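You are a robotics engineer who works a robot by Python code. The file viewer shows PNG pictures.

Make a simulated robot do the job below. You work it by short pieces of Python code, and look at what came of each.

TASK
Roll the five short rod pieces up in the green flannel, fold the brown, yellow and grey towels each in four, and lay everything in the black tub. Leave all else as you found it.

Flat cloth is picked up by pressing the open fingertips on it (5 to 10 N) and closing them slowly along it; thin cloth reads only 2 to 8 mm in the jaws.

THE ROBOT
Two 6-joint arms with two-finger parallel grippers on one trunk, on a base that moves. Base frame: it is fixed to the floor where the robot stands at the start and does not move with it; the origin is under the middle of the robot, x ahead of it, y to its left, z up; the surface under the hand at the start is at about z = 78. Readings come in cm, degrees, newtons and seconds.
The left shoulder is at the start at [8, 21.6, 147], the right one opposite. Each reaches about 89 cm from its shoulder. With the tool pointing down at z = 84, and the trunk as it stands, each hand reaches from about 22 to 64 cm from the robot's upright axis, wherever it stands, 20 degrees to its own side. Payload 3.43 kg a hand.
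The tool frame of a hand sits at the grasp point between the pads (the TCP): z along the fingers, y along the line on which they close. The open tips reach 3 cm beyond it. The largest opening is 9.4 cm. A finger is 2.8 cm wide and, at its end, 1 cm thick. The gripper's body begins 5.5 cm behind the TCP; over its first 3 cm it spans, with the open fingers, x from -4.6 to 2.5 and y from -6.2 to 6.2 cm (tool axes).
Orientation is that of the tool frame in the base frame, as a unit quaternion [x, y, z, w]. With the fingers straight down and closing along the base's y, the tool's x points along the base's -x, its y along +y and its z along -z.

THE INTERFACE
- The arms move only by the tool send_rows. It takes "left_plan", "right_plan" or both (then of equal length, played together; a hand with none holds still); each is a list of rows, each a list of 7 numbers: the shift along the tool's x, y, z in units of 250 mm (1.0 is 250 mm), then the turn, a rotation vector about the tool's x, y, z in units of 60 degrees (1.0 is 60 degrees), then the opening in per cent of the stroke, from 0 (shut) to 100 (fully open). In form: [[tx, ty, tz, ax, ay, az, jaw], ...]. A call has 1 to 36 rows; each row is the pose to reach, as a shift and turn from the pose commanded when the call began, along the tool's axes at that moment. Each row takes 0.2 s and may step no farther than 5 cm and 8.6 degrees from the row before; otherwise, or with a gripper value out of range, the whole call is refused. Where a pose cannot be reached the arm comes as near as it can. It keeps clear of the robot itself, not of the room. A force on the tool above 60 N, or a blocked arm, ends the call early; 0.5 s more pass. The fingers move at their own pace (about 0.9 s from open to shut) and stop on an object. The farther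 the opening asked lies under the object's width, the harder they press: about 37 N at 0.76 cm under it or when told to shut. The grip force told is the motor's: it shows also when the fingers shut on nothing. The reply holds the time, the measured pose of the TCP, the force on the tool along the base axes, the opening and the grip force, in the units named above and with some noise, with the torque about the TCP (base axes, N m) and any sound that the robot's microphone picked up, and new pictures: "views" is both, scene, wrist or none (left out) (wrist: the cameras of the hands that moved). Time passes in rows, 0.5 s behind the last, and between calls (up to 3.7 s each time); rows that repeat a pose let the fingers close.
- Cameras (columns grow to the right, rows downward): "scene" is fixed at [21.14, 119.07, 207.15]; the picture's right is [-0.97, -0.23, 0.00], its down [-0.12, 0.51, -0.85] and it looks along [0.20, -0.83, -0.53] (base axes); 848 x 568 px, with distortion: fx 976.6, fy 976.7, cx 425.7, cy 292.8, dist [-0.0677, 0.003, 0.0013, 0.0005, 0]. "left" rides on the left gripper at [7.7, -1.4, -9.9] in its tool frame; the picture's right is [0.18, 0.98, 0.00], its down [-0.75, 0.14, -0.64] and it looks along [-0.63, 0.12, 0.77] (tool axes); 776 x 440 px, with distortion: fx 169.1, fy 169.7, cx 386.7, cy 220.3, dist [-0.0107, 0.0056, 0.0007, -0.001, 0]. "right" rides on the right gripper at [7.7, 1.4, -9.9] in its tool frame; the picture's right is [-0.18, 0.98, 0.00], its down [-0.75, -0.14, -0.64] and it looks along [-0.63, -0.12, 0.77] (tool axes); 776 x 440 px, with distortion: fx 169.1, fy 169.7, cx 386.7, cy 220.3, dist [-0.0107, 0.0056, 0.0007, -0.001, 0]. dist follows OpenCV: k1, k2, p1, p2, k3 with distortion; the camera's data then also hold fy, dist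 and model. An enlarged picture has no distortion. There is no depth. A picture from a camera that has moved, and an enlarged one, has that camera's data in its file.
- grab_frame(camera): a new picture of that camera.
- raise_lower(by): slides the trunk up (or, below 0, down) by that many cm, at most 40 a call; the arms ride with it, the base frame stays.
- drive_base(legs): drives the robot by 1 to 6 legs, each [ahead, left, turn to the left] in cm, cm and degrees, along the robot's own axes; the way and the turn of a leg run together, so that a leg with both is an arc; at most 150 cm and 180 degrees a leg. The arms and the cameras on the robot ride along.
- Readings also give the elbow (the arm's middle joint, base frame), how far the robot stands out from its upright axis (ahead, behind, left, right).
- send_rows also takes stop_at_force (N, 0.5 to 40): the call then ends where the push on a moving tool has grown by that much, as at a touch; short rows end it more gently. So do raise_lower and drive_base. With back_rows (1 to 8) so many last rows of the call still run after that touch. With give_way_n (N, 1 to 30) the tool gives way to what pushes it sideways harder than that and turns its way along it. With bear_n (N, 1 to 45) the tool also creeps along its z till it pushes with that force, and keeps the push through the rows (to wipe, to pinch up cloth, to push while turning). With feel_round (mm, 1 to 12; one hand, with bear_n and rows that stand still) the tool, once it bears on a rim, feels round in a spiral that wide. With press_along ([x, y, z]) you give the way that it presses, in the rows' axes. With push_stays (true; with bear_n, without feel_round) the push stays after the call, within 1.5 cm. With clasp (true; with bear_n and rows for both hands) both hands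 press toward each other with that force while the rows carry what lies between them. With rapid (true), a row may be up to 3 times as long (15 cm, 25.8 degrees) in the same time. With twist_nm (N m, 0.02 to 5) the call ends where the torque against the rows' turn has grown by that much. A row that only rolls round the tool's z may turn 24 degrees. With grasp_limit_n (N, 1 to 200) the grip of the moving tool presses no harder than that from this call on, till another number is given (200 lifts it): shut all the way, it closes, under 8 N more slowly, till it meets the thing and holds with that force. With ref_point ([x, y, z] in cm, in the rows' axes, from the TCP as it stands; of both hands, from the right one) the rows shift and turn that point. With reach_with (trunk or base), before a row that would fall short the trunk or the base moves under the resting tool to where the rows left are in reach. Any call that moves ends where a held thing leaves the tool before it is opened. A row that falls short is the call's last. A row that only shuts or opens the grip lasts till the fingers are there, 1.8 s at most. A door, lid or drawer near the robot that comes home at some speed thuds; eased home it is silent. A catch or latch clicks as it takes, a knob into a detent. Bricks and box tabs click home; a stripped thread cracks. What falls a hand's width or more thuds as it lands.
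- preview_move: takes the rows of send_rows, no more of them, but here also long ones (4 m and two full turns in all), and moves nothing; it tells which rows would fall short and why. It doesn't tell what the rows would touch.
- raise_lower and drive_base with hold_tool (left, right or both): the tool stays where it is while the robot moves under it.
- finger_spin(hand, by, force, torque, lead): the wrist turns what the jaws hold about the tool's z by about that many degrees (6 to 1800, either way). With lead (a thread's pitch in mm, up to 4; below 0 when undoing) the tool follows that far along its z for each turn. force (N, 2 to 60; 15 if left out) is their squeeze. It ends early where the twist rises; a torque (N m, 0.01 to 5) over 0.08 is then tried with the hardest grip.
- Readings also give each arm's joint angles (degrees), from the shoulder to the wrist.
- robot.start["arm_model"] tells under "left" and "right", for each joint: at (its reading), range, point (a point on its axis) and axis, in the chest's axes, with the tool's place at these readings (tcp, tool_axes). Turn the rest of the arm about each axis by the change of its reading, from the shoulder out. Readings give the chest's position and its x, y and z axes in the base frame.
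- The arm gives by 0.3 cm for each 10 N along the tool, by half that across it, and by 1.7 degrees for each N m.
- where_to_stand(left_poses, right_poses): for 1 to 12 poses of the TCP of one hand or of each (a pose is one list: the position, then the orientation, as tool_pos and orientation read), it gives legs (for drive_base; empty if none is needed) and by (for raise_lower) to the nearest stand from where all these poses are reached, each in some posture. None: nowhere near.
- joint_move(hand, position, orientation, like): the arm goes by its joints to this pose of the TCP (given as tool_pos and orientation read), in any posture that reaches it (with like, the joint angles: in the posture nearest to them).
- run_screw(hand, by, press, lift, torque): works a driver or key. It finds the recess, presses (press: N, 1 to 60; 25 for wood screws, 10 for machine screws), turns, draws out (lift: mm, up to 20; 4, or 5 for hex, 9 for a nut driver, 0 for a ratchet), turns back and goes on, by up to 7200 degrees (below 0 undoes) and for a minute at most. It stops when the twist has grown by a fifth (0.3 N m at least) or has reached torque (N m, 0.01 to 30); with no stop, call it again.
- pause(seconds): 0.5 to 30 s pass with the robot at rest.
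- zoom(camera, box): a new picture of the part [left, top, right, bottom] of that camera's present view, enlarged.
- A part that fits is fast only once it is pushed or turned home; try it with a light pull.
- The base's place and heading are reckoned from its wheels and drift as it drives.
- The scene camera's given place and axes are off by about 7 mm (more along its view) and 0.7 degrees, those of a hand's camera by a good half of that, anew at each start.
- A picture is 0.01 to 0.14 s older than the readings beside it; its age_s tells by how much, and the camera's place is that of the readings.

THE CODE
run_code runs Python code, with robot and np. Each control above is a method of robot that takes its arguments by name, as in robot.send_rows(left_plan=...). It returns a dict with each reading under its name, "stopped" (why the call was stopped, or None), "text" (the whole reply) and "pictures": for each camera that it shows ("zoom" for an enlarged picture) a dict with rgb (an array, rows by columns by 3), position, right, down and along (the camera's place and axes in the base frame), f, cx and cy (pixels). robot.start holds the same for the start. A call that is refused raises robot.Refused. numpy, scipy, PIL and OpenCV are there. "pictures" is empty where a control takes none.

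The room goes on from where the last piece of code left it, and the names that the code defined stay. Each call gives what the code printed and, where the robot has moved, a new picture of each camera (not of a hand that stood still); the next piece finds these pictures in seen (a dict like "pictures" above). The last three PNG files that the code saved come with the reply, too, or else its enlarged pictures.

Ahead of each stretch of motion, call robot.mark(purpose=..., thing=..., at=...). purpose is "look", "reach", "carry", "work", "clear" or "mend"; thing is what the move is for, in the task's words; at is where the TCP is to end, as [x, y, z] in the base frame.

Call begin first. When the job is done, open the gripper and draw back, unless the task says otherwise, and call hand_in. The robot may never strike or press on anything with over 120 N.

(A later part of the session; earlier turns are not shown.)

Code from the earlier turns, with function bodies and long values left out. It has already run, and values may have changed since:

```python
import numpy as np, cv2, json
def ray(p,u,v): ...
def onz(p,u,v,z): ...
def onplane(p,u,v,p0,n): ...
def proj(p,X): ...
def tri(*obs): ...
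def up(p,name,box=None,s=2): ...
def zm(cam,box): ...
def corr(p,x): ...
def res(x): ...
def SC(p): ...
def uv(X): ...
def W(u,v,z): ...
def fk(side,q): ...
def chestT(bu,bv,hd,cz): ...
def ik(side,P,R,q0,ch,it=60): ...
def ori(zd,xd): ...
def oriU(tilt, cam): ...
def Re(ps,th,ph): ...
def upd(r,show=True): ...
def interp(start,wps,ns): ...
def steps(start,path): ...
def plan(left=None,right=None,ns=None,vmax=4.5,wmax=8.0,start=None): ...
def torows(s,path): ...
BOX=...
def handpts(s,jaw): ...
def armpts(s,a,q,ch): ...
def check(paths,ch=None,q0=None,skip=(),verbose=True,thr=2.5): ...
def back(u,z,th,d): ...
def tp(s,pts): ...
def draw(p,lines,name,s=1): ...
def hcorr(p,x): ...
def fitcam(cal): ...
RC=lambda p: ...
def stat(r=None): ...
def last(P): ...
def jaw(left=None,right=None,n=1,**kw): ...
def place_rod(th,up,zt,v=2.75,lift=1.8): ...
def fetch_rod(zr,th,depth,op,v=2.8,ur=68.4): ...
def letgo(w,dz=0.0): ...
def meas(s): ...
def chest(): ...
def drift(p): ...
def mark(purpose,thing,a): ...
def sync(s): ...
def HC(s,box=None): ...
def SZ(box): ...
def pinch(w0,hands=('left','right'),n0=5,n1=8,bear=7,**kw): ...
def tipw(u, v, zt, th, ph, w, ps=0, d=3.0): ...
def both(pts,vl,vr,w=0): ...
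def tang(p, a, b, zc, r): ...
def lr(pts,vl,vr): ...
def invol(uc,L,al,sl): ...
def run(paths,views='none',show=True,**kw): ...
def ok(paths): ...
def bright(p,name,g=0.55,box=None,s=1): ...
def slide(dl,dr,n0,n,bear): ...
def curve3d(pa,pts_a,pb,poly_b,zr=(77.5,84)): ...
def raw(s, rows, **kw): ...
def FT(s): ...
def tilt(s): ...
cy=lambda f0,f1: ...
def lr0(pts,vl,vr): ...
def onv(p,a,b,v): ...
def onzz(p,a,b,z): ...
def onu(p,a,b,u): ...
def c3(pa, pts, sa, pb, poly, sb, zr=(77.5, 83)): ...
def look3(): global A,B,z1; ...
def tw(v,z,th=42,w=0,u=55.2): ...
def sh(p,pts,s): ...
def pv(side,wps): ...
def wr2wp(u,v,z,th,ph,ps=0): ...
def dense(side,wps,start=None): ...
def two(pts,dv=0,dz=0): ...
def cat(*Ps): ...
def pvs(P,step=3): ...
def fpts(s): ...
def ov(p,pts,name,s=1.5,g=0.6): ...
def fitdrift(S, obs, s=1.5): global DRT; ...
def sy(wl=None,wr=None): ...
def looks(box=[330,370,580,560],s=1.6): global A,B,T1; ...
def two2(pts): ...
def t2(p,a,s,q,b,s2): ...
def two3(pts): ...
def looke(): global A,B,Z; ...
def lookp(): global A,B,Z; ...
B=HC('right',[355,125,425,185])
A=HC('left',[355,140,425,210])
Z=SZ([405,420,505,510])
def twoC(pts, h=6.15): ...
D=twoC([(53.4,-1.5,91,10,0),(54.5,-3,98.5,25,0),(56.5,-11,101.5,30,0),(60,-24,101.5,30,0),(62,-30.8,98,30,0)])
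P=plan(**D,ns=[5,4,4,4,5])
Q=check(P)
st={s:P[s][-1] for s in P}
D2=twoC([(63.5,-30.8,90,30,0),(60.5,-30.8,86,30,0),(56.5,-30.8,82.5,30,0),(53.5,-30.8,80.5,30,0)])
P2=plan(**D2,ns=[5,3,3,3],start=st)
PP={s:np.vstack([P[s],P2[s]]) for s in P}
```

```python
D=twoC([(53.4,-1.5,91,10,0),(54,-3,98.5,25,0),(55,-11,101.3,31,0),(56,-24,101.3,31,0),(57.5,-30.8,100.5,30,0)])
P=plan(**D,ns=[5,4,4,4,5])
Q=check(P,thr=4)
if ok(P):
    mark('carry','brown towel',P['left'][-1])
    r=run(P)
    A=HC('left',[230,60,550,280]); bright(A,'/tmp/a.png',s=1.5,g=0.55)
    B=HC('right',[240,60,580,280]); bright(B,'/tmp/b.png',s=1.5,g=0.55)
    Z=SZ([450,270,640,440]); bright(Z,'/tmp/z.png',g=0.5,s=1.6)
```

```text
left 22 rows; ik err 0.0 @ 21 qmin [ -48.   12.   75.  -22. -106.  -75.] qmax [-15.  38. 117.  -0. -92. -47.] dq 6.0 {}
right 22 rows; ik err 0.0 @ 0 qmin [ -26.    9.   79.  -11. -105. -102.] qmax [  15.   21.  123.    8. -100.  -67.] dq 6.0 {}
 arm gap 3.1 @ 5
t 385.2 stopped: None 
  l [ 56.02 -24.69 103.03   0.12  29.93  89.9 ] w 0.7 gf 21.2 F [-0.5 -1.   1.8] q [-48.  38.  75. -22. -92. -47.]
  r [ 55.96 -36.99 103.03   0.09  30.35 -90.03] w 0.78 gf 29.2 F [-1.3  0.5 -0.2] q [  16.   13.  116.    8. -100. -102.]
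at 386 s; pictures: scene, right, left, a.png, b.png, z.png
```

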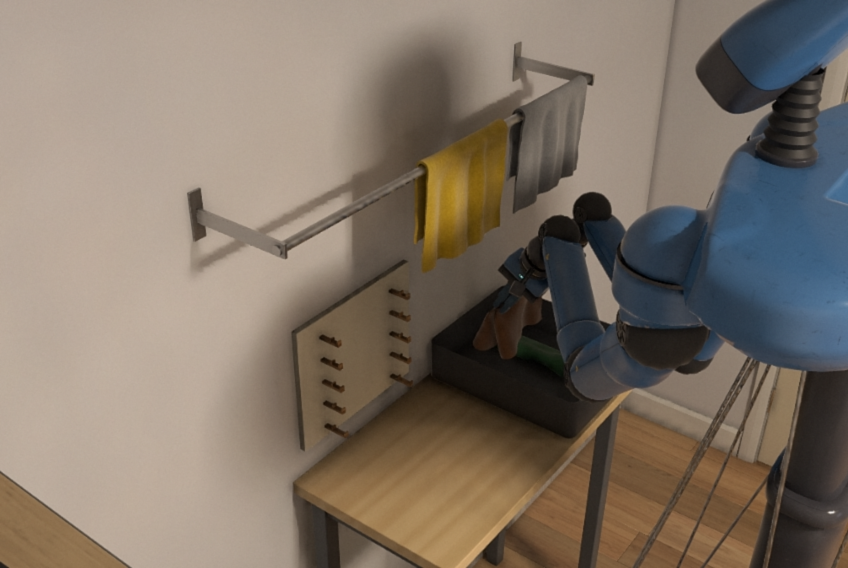

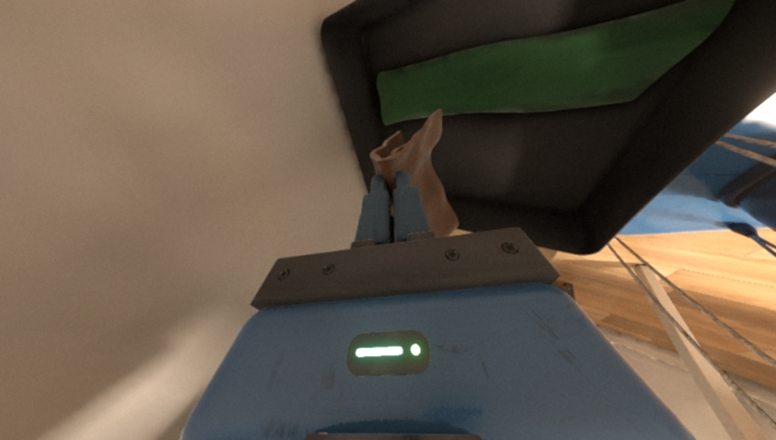

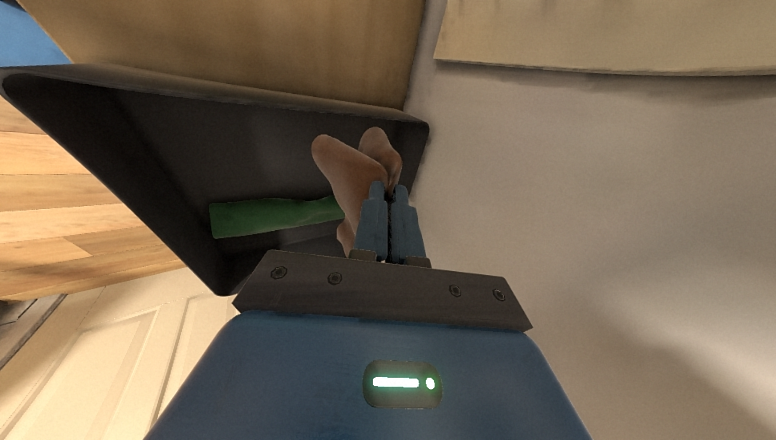

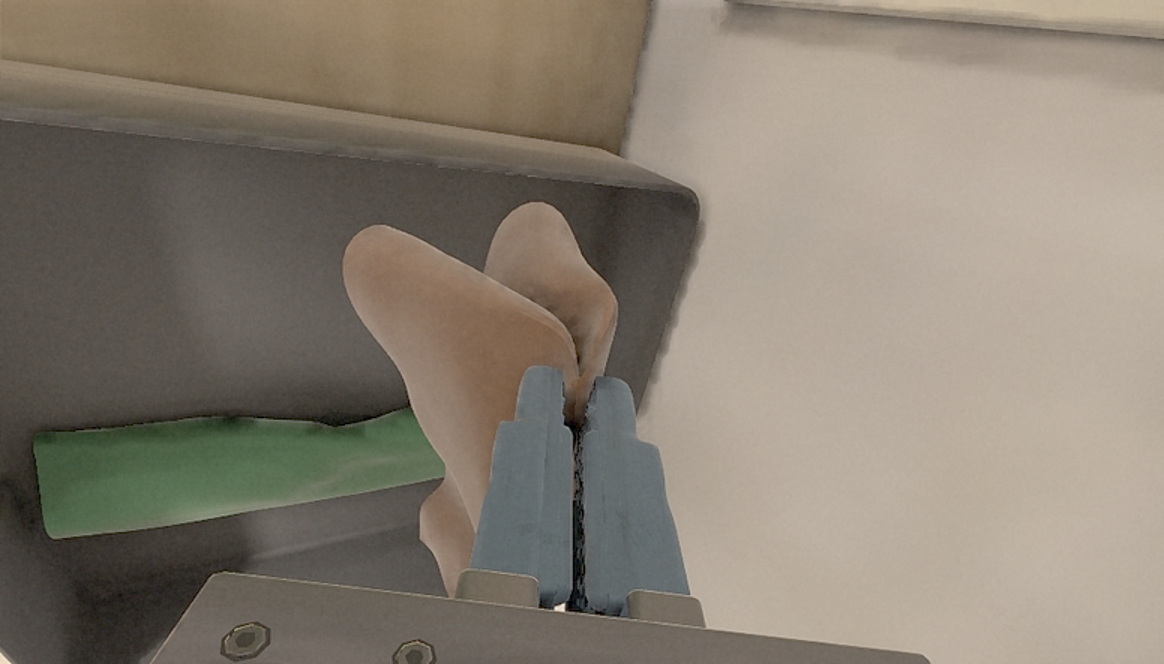

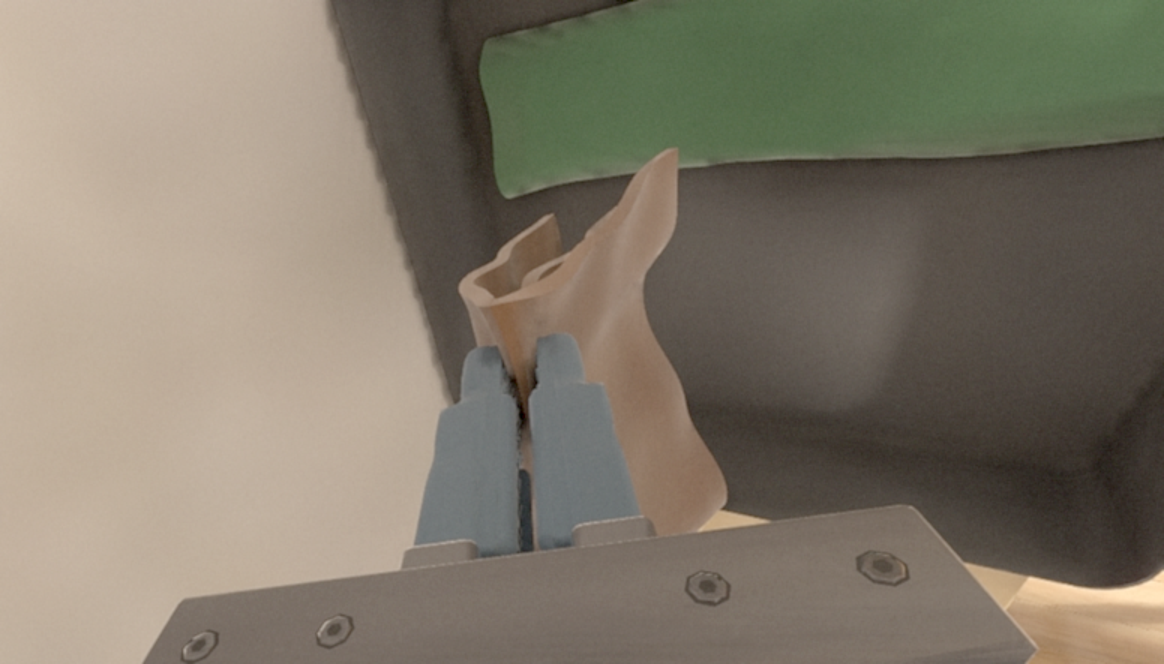

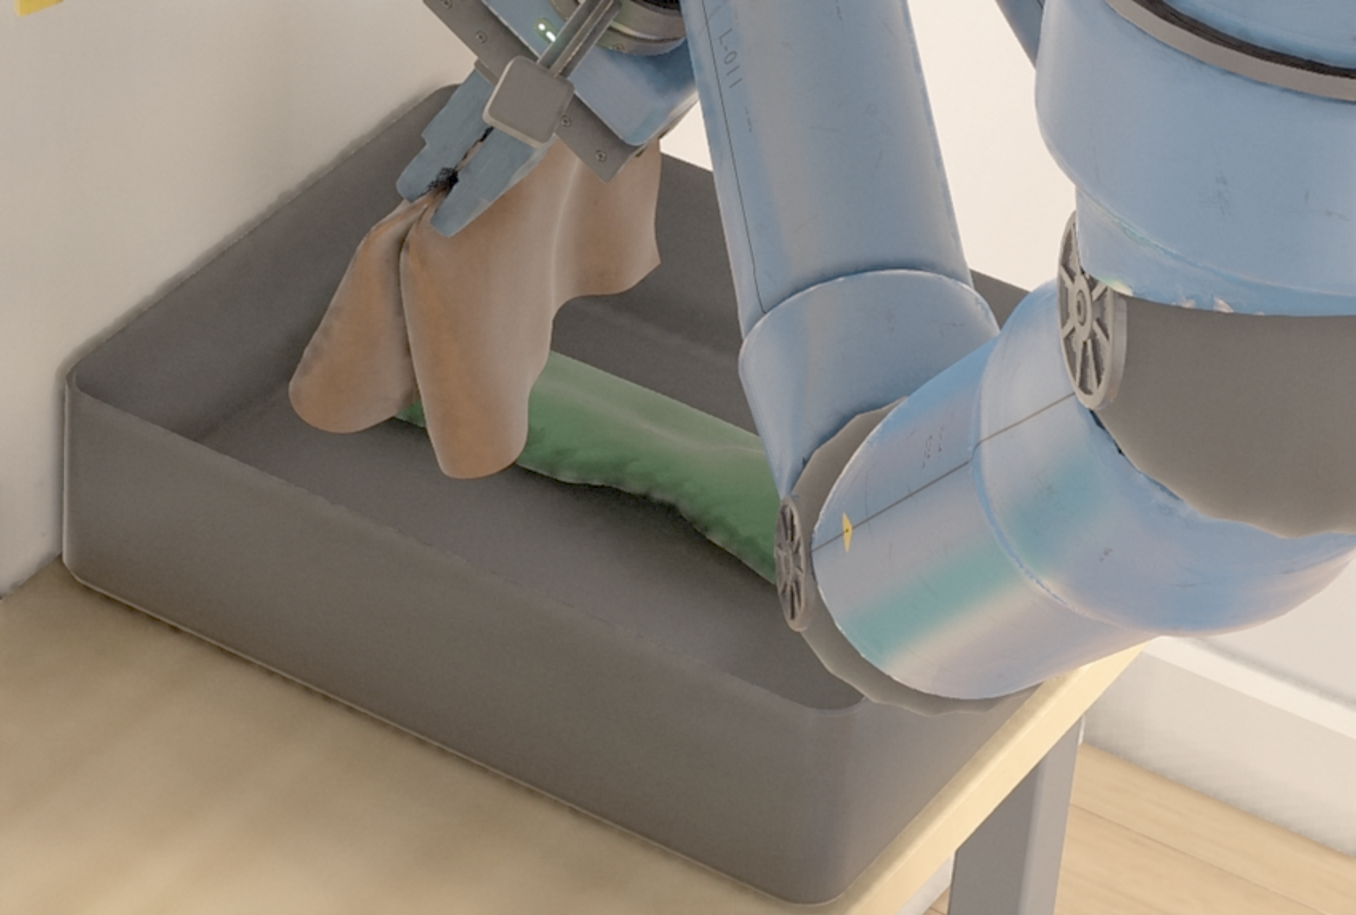

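```python
print('nearL',t2(Z,(472,476),1.6,A,(380,228),1.5))
print('farL',t2(Z,(335,432),1.6,A,(538,203),1.5))
print('nearR',t2(Z,(660,262),1.6,B,(676,150),1.5))
for z in (89,90,91,92): print(z,'farR',onzz(B,553/1.5,215/1.5,z).round(1),'nearR',onzz(B,676/1.5,150/1.5,z).round(1))
print('rim left inner (A)',[onzz(A,x/1.5,y/1.5,88).round(1) for x,y in [(10,120),(300,150),(600,185)]])
print('roll left edge (B)',[onzz(B,x/1.5,y/1.5,79).round(1) for x,y in [(510,197),(620,175),(800,158),(1000,152),(1150,140)]])
print('roll left edge (A)',[onzz(A,x/1.5,y/1.5,79).round(1) for x,y in [(35,433),(220,417),(335,427),(405,408)]])
```

```text
nearL (array([ 54.68, -23.08,  89.81]), [0.22, 0.22])
farL (array([ 60.32, -21.59,  90.58]), [0.54, 0.54])
nearR (array([ 56.62, -40.36,  89.8 ]), [0.06, 0.06])
89 farR [ 62.3 -38.3  89. ] nearR [ 56.9 -40.2  89. ]
90 farR [ 61.8 -38.5  90. ] nearR [ 56.6 -40.4  90. ]
91 farR [ 61.3 -38.8  91. ] nearR [ 56.3 -40.5  91. ]
92 farR [ 60.7 -39.   92. ] nearR [ 56.1 -40.7  92. ]
rim left inner (A) [array([ 45.4, -21.1,  88. ]), array([ 52.7, -21.1,  88. ]), array([ 65.5, -21.2,  88. ])]
roll left edge (B) [array([ 70.6, -36.9,  79. ]), array([ 63. , -37.5,  79. ]), array([ 53.7, -37.5,  79. ]), array([ 46., -37.,  79.]), array([ 41.6, -37. ,  79. ])]
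roll left edge (A) [array([ 39.2, -37.1,  79. ]), array([ 47.4, -37.3,  79. ]), array([ 53.7, -39.2,  79. ]), array([ 58.6, -38.3,  79. ])]
at 386 s; pictures: none, as the robot has not moved
```

```python
sy(0,0)
vc=-31.5
D=twoC([(62.5,vc,95.5,36,0),(65.5,vc,90.3,40,0),(62.5,vc,88.0,36,0),(58.8,vc,85.3,30,0),(55.8,vc,82.6,24,0)])
P=plan(**D,ns=[4,5,4,3,4])
Q=check(P,thr=4); print(ok(P))
st={s:P[s][-1] for s in P}
D2=twoC([(54,vc,80.8,20,0),(50.5,vc,80.6,18,2.5)])
P2=plan(**D2,ns=[3,4],start=st)
check(P2,q0={s:Q[s][-1] for s in Q},thr=4); 
PP={s:np.vstack([P[s],P2[s]]) for s in P}
print(ok(PP))
print(handpts('left',0)[50:60])
```

```text
left 20 rows; ik err 0.01 @ 18 qmin [-48.  38.  38. -32. -90. -47.] qmax [-45.  45.  73. -19. -57. -34.] dq 6.0 {'tubL': (1.6, 19, 54)}
right 20 rows; ik err 0.01 @ 11 qmin [  15.    7.   91.    7.  -97. -107.] qmax [  16.   14.  114.   10.  -66. -103.] dq 6.0 {}
 arm gap 3.1 @ 1
True
left 7 rows; ik err 0.01 @ 0 qmin [-50.  35.  39. -19. -72. -37.] qmax [-48.  40.  49. -14. -66. -37.] dq 3.0 {'table': (1.9, 6, 31), 'tubL': (1.5, 4, 54)}
right 7 rows; ik err 0.01 @ 3 qmin [  16.    2.   91.    5.  -81. -108.] qmax [  18.    7.   96.    7.  -77. -107.] dq 2.0 {'table': (1.9, 6, 1)}
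 arm gap 3.1 @ 2
True
[[  0.   -6.2  -8.    0. ]
 [  0.   -3.   -8.    0. ]
 [  0.   -6.2 -11.5   0. ]
 [  0.   -3.  -11.5   0. ]
 [  2.5  -6.2  -5.5   0. ]
 [  2.5  -3.   -5.5   0. ]
 [  2.5  -6.2  -8.    0. ]
 [  2.5  -3.   -8.    0. ]
 [  2.5  -6.2 -11.5   0. ]
 [  2.5  -3.  -11.5   0. ]]
at 386 s; pictures: scene
```

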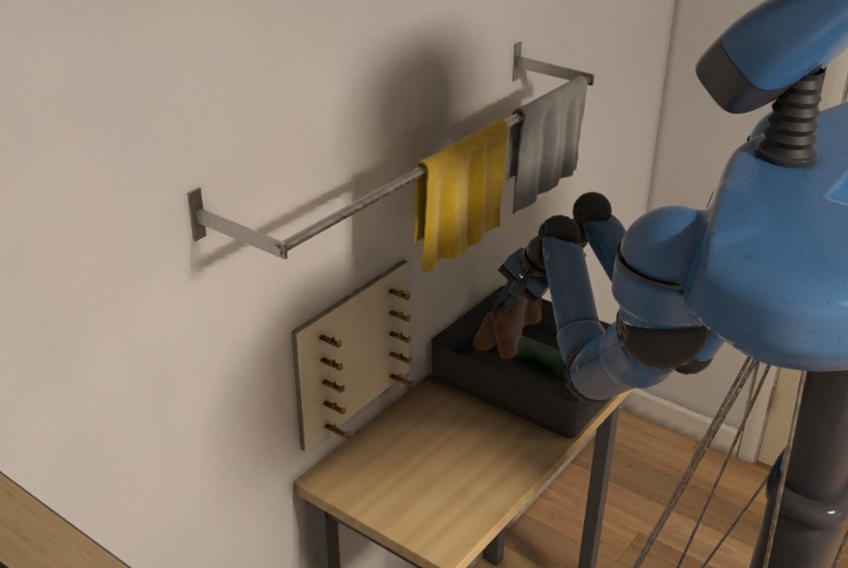

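```python
def twoD(pts,vc,h=6.15):
    # (u, zL, zR, theta, w)
    return dict(left=[tipw(u,vc+h,zl,t,90,w) for u,zl,zr,t,w in pts],right=[tipw(u,vc-h,zr,t,-90,w) for u,zl,zr,t,w in pts])
D=twoD([(63,96.5,96.7,36,0),(66,91.5,92.3,40,0),(63.5,88.8,89.8,37,0),(60,86.4,87.4,32,0)],vc)
P=plan(**D,ns=[4,5,4,4])
Q=check(P,thr=4)
def lookt(g=0.55):
    global A,B,Z
    A=HC('left',[230,60,550,280]); bright(A,'/tmp/a.png',s=1.5,g=g)
    B=HC('right',[240,60,580,280]); bright(B,'/tmp/b.png',s=1.5,g=g)
    Z=SZ([425,280,615,440]); bright(Z,'/tmp/z.png',g=0.5,s=1.6)
if ok(P):
    mark('carry','brown towel',P['left'][-1])
    r=run(P); lookt()
```

```text
left 17 rows; ik err 0.01 @ 15 qmin [-47.  38.  39. -32. -90. -47.] qmax [-44.  46.  73. -22. -58. -35.] dq 6.0 {'grey': (3.8, 1, 66), 'tubL': (2.6, 15, 7)}
right 17 rows; ik err 0.01 @ 15 qmin [  15.    9.   93.    8.  -98. -106.] qmax [  16.   15.  114.   10.  -69. -103.] dq 5.0 {'grey': (3.8, 2, 66)}
 arm gap 3.1 @ 1
t 389.4 stopped: None 
  l [ 58.36 -25.33  88.94  -0.19  31.74  90.12] w 0.68 gf 19.8 F [ 0.  -1.5  2.4] q [-47.  40.  45. -25. -64. -37.]
  r [ 58.4  -37.69  89.99   0.21  31.7  -89.75] w 0.75 gf 28.1 F [ 0.3  1.1 -1.4] q [  16.    9.   96.    9.  -74. -106.]
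at 389 s; pictures: scene, right, left, a.png, b.png, z.png
```

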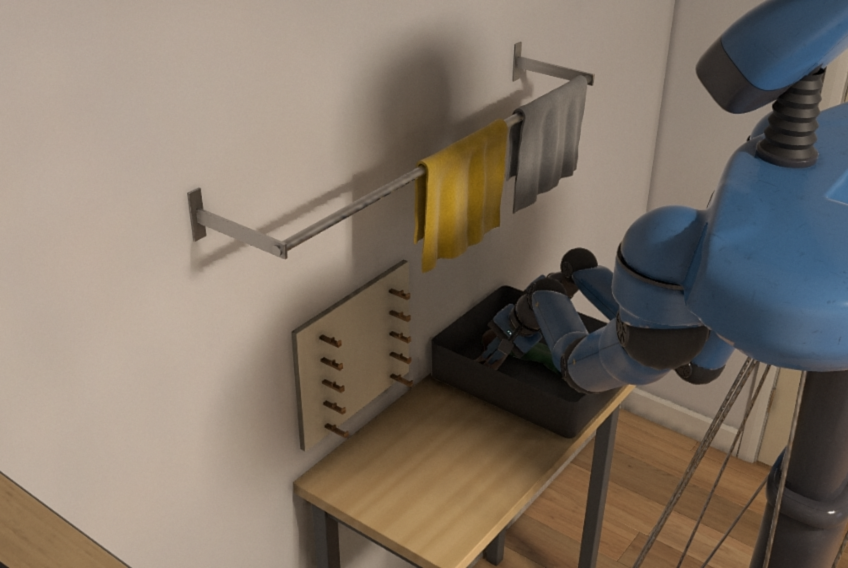

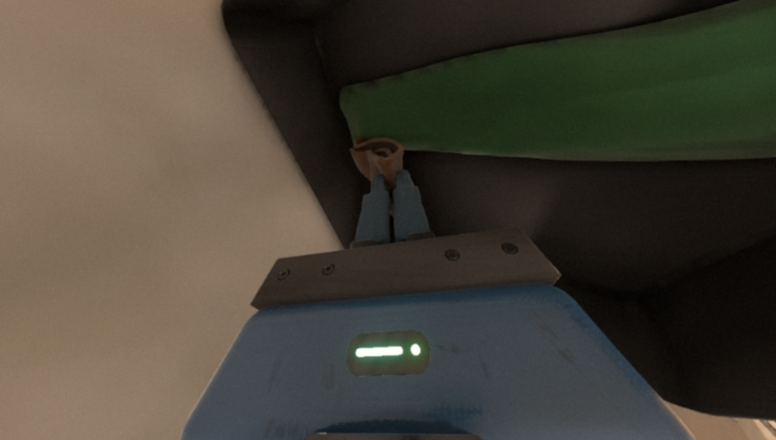

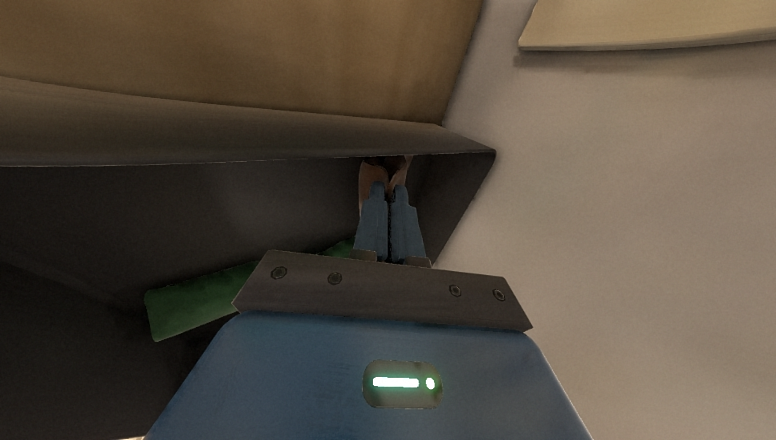

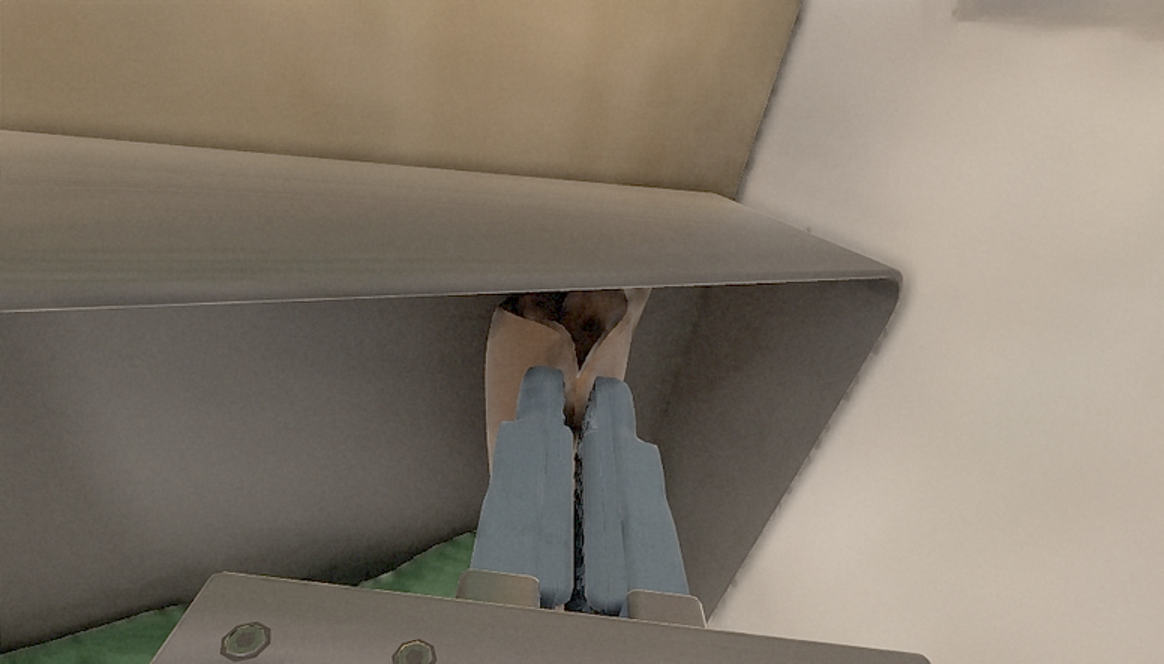

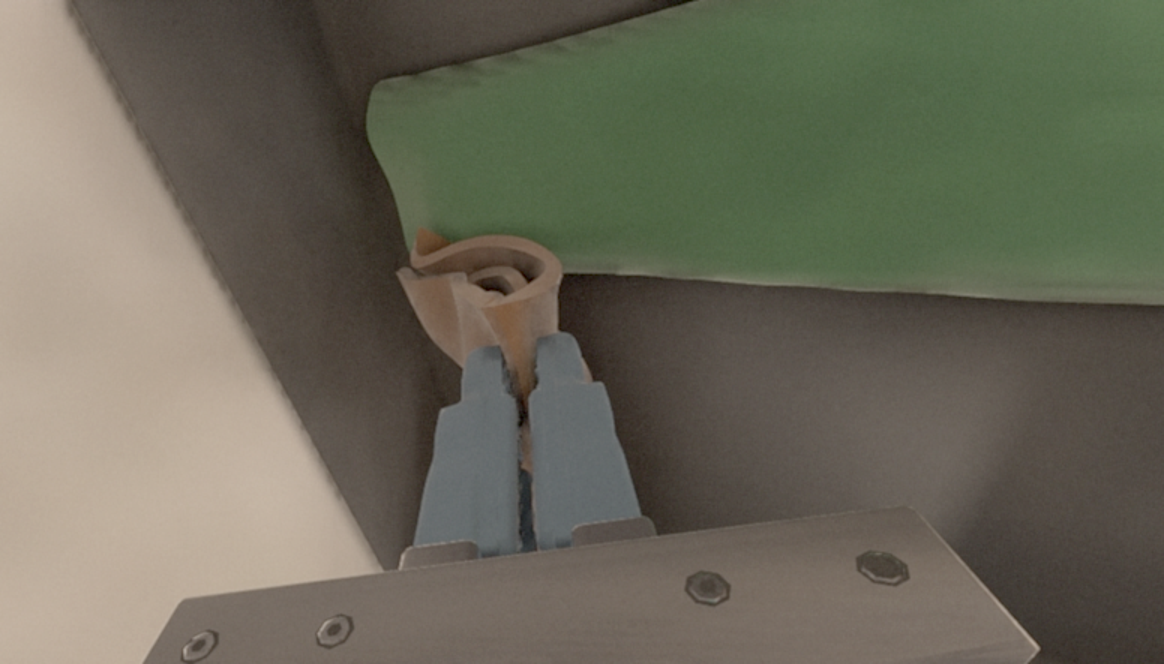

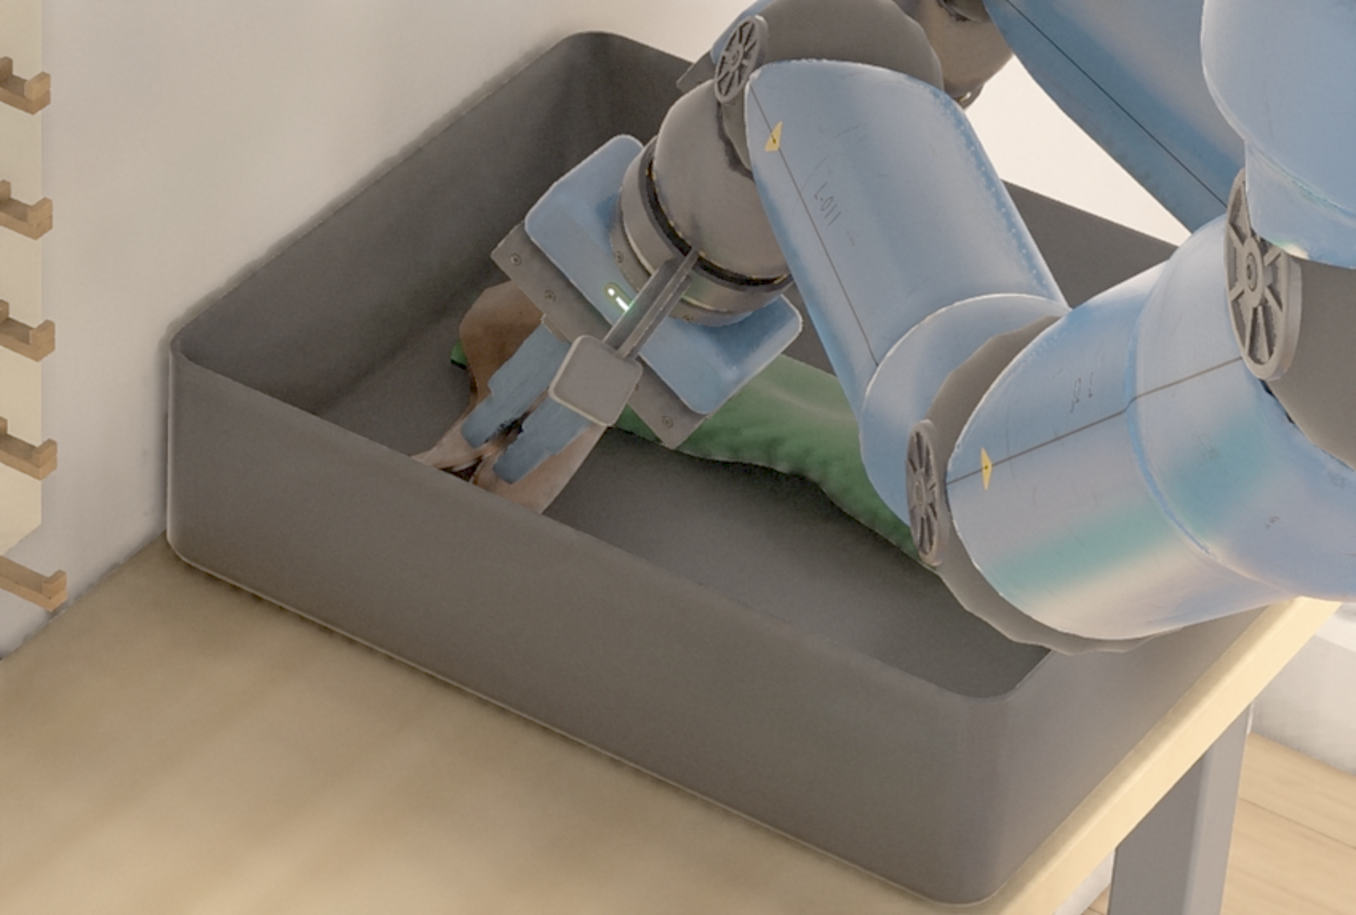

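```python
sy(0,0)
D=twoD([(57.2,83.9,85,28,0),(55.0,81.8,83,24,0),(53.8,80.6,82.0,22,0)],vc)
P=plan(**D,ns=[3,3,3])
Q=check(P,thr=4)
if ok(P):
    r=run(P,stop_at_force=8); lookt()
```

```text
left 9 rows; ik err 0.01 @ 3 qmin [-49.  38.  41. -25. -66. -36.] qmax [-47.  40.  45. -18. -64. -36.] dq 1.0 {'table': (2.2, 8, 31), 'tubL': (1.5, 6, 54)}
right 9 rows; ik err 0.01 @ 3 qmin [  16.    5.   95.    6.  -78. -107.] qmax [  17.    9.   96.    9.  -75. -106.] dq 1.0 {'table': (3.6, 8, 1)}
 arm gap 3.1 @ 2
t 393.2 stopped: None 
  l [ 52.69 -25.36  83.37   0.28  22.41  90.1 ] w 0.65 gf 18.9 F [-0.9 -1.2  1.5] q [-49.  38.  41. -18. -65. -35.]
  r [ 52.62 -37.6   84.76  -0.05  22.21 -90.14] w 0.73 gf 27.9 F [0.5 1.2 1.4] q [  17.    4.   95.    6.  -78. -107.]
at 393 s; pictures: scene, right, left, a.png, b.png, z.png
```

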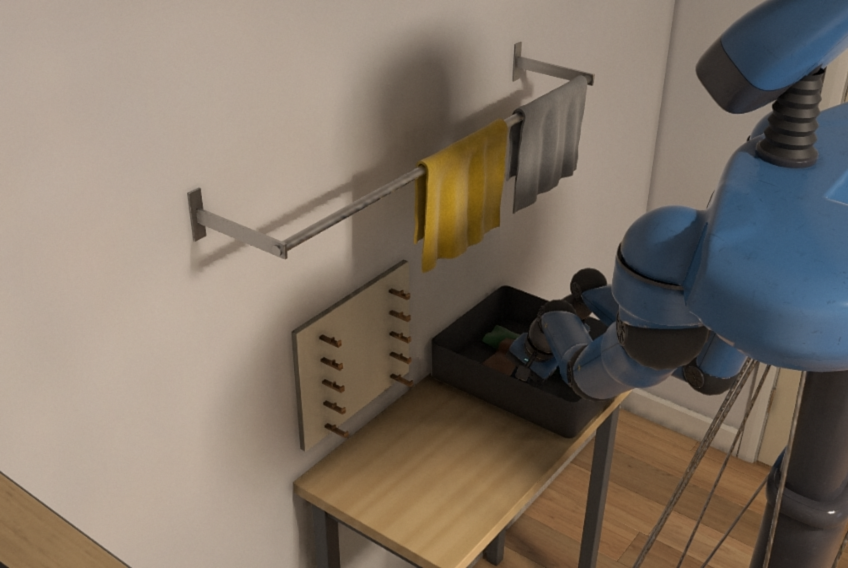

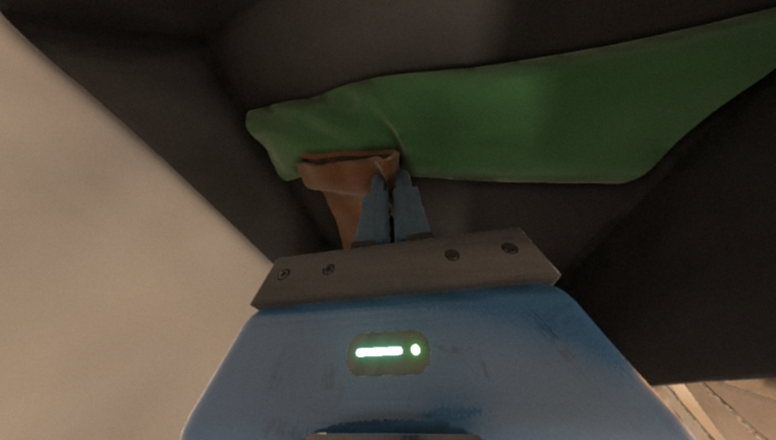

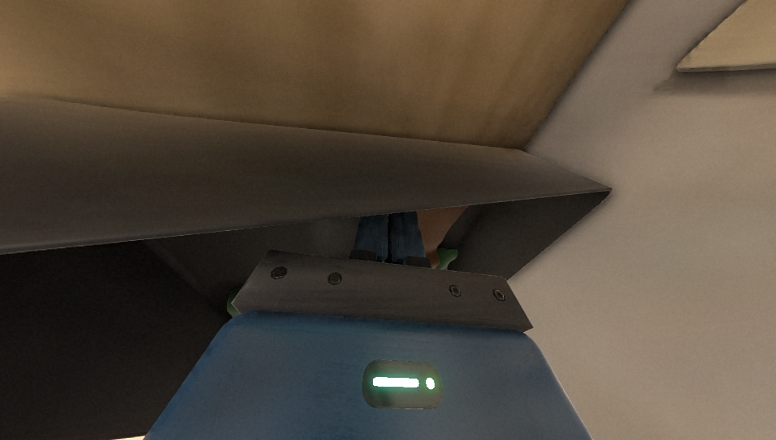

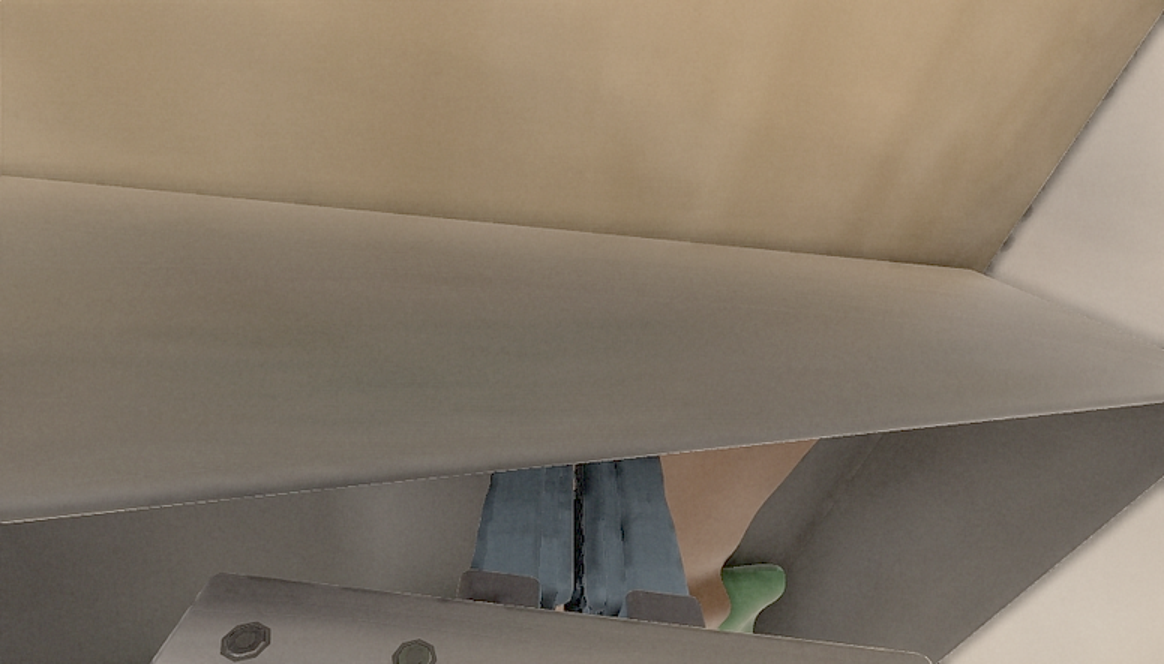

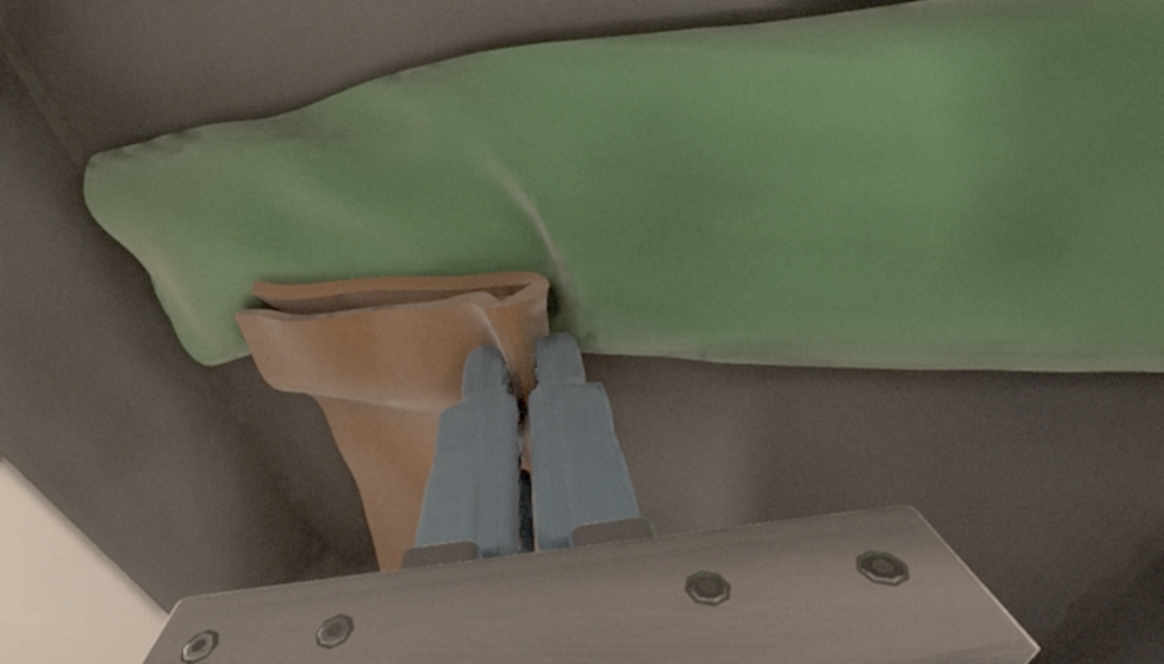

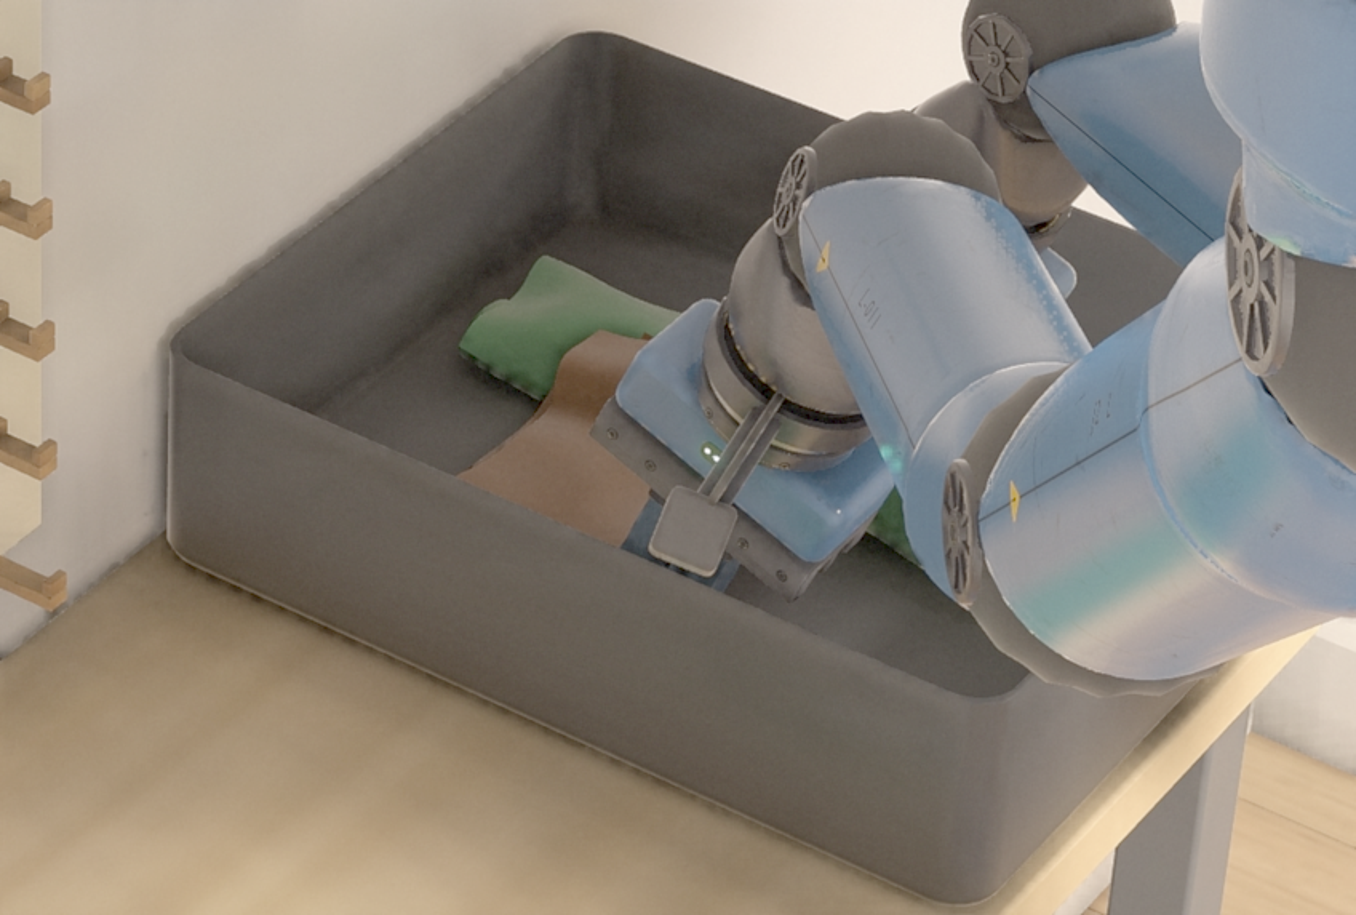

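```python
sy(0.7,0.75)
D=twoD([(53.7,80.8,82.3,22,2.4),(53.5,80.85,82.35,22,2.6),(50.8,81.1,82.6,20,2.6),(49.3,84.5,85.3,20,3.0),(49.5,95,95,35,4.0)],vc)
P=plan(**D,ns=[3,2,4,3,5])
Q=check(P,thr=4)
if ok(P):
    mark('clear','brown towel',P['left'][-1])
    r=run(P)
    A=HC('left',[300,90,520,290]); bright(A,'/tmp/a.png',s=1.7,g=0.45)
    B=HC('right',[270,90,490,290]); bright(B,'/tmp/b.png',s=1.7,g=0.45)
    Z=SZ([455,305,575,405]); bright(Z,'/tmp/z.png',g=0.45,s=1.6)
```

```text
left 17 rows; ik err 0.0 @ 5 qmin [-56.  26.  41. -29. -88. -38.] qmax [-49.  38.  83. -16. -65. -35.] dq 6.0 {'table': (2.0, 4, 31), 'tubL': (1.5, 6, 54), 'tubN': (3.6, 10, 42)}
right 17 rows; ik err 0.01 @ 16 qmin [  17.   -5.   95.    6.  -89. -109.] qmax [  22.    5.  124.   12.  -78. -107.] dq 5.0 {'table': (3.5, 4, 1)}
 arm gap 3.1 @ 16
t 397.4 stopped: None 
  l [ 47.82 -25.34  97.42   0.05  34.67  90.22] w 4.06 gf 0.0 F [-0.7 -0.9  1.2] q [-56.  26.  83. -28. -89. -38.]
  r [ 47.82 -37.67  97.45  -0.12  34.92 -89.69] w 4.03 gf 0.0 F [ 0.2 -1.4 -0.4] q [  22.   -4.  124.   12.  -87. -108.]
at 397 s; pictures: scene, right, left, a.png, b.png, z.png
```

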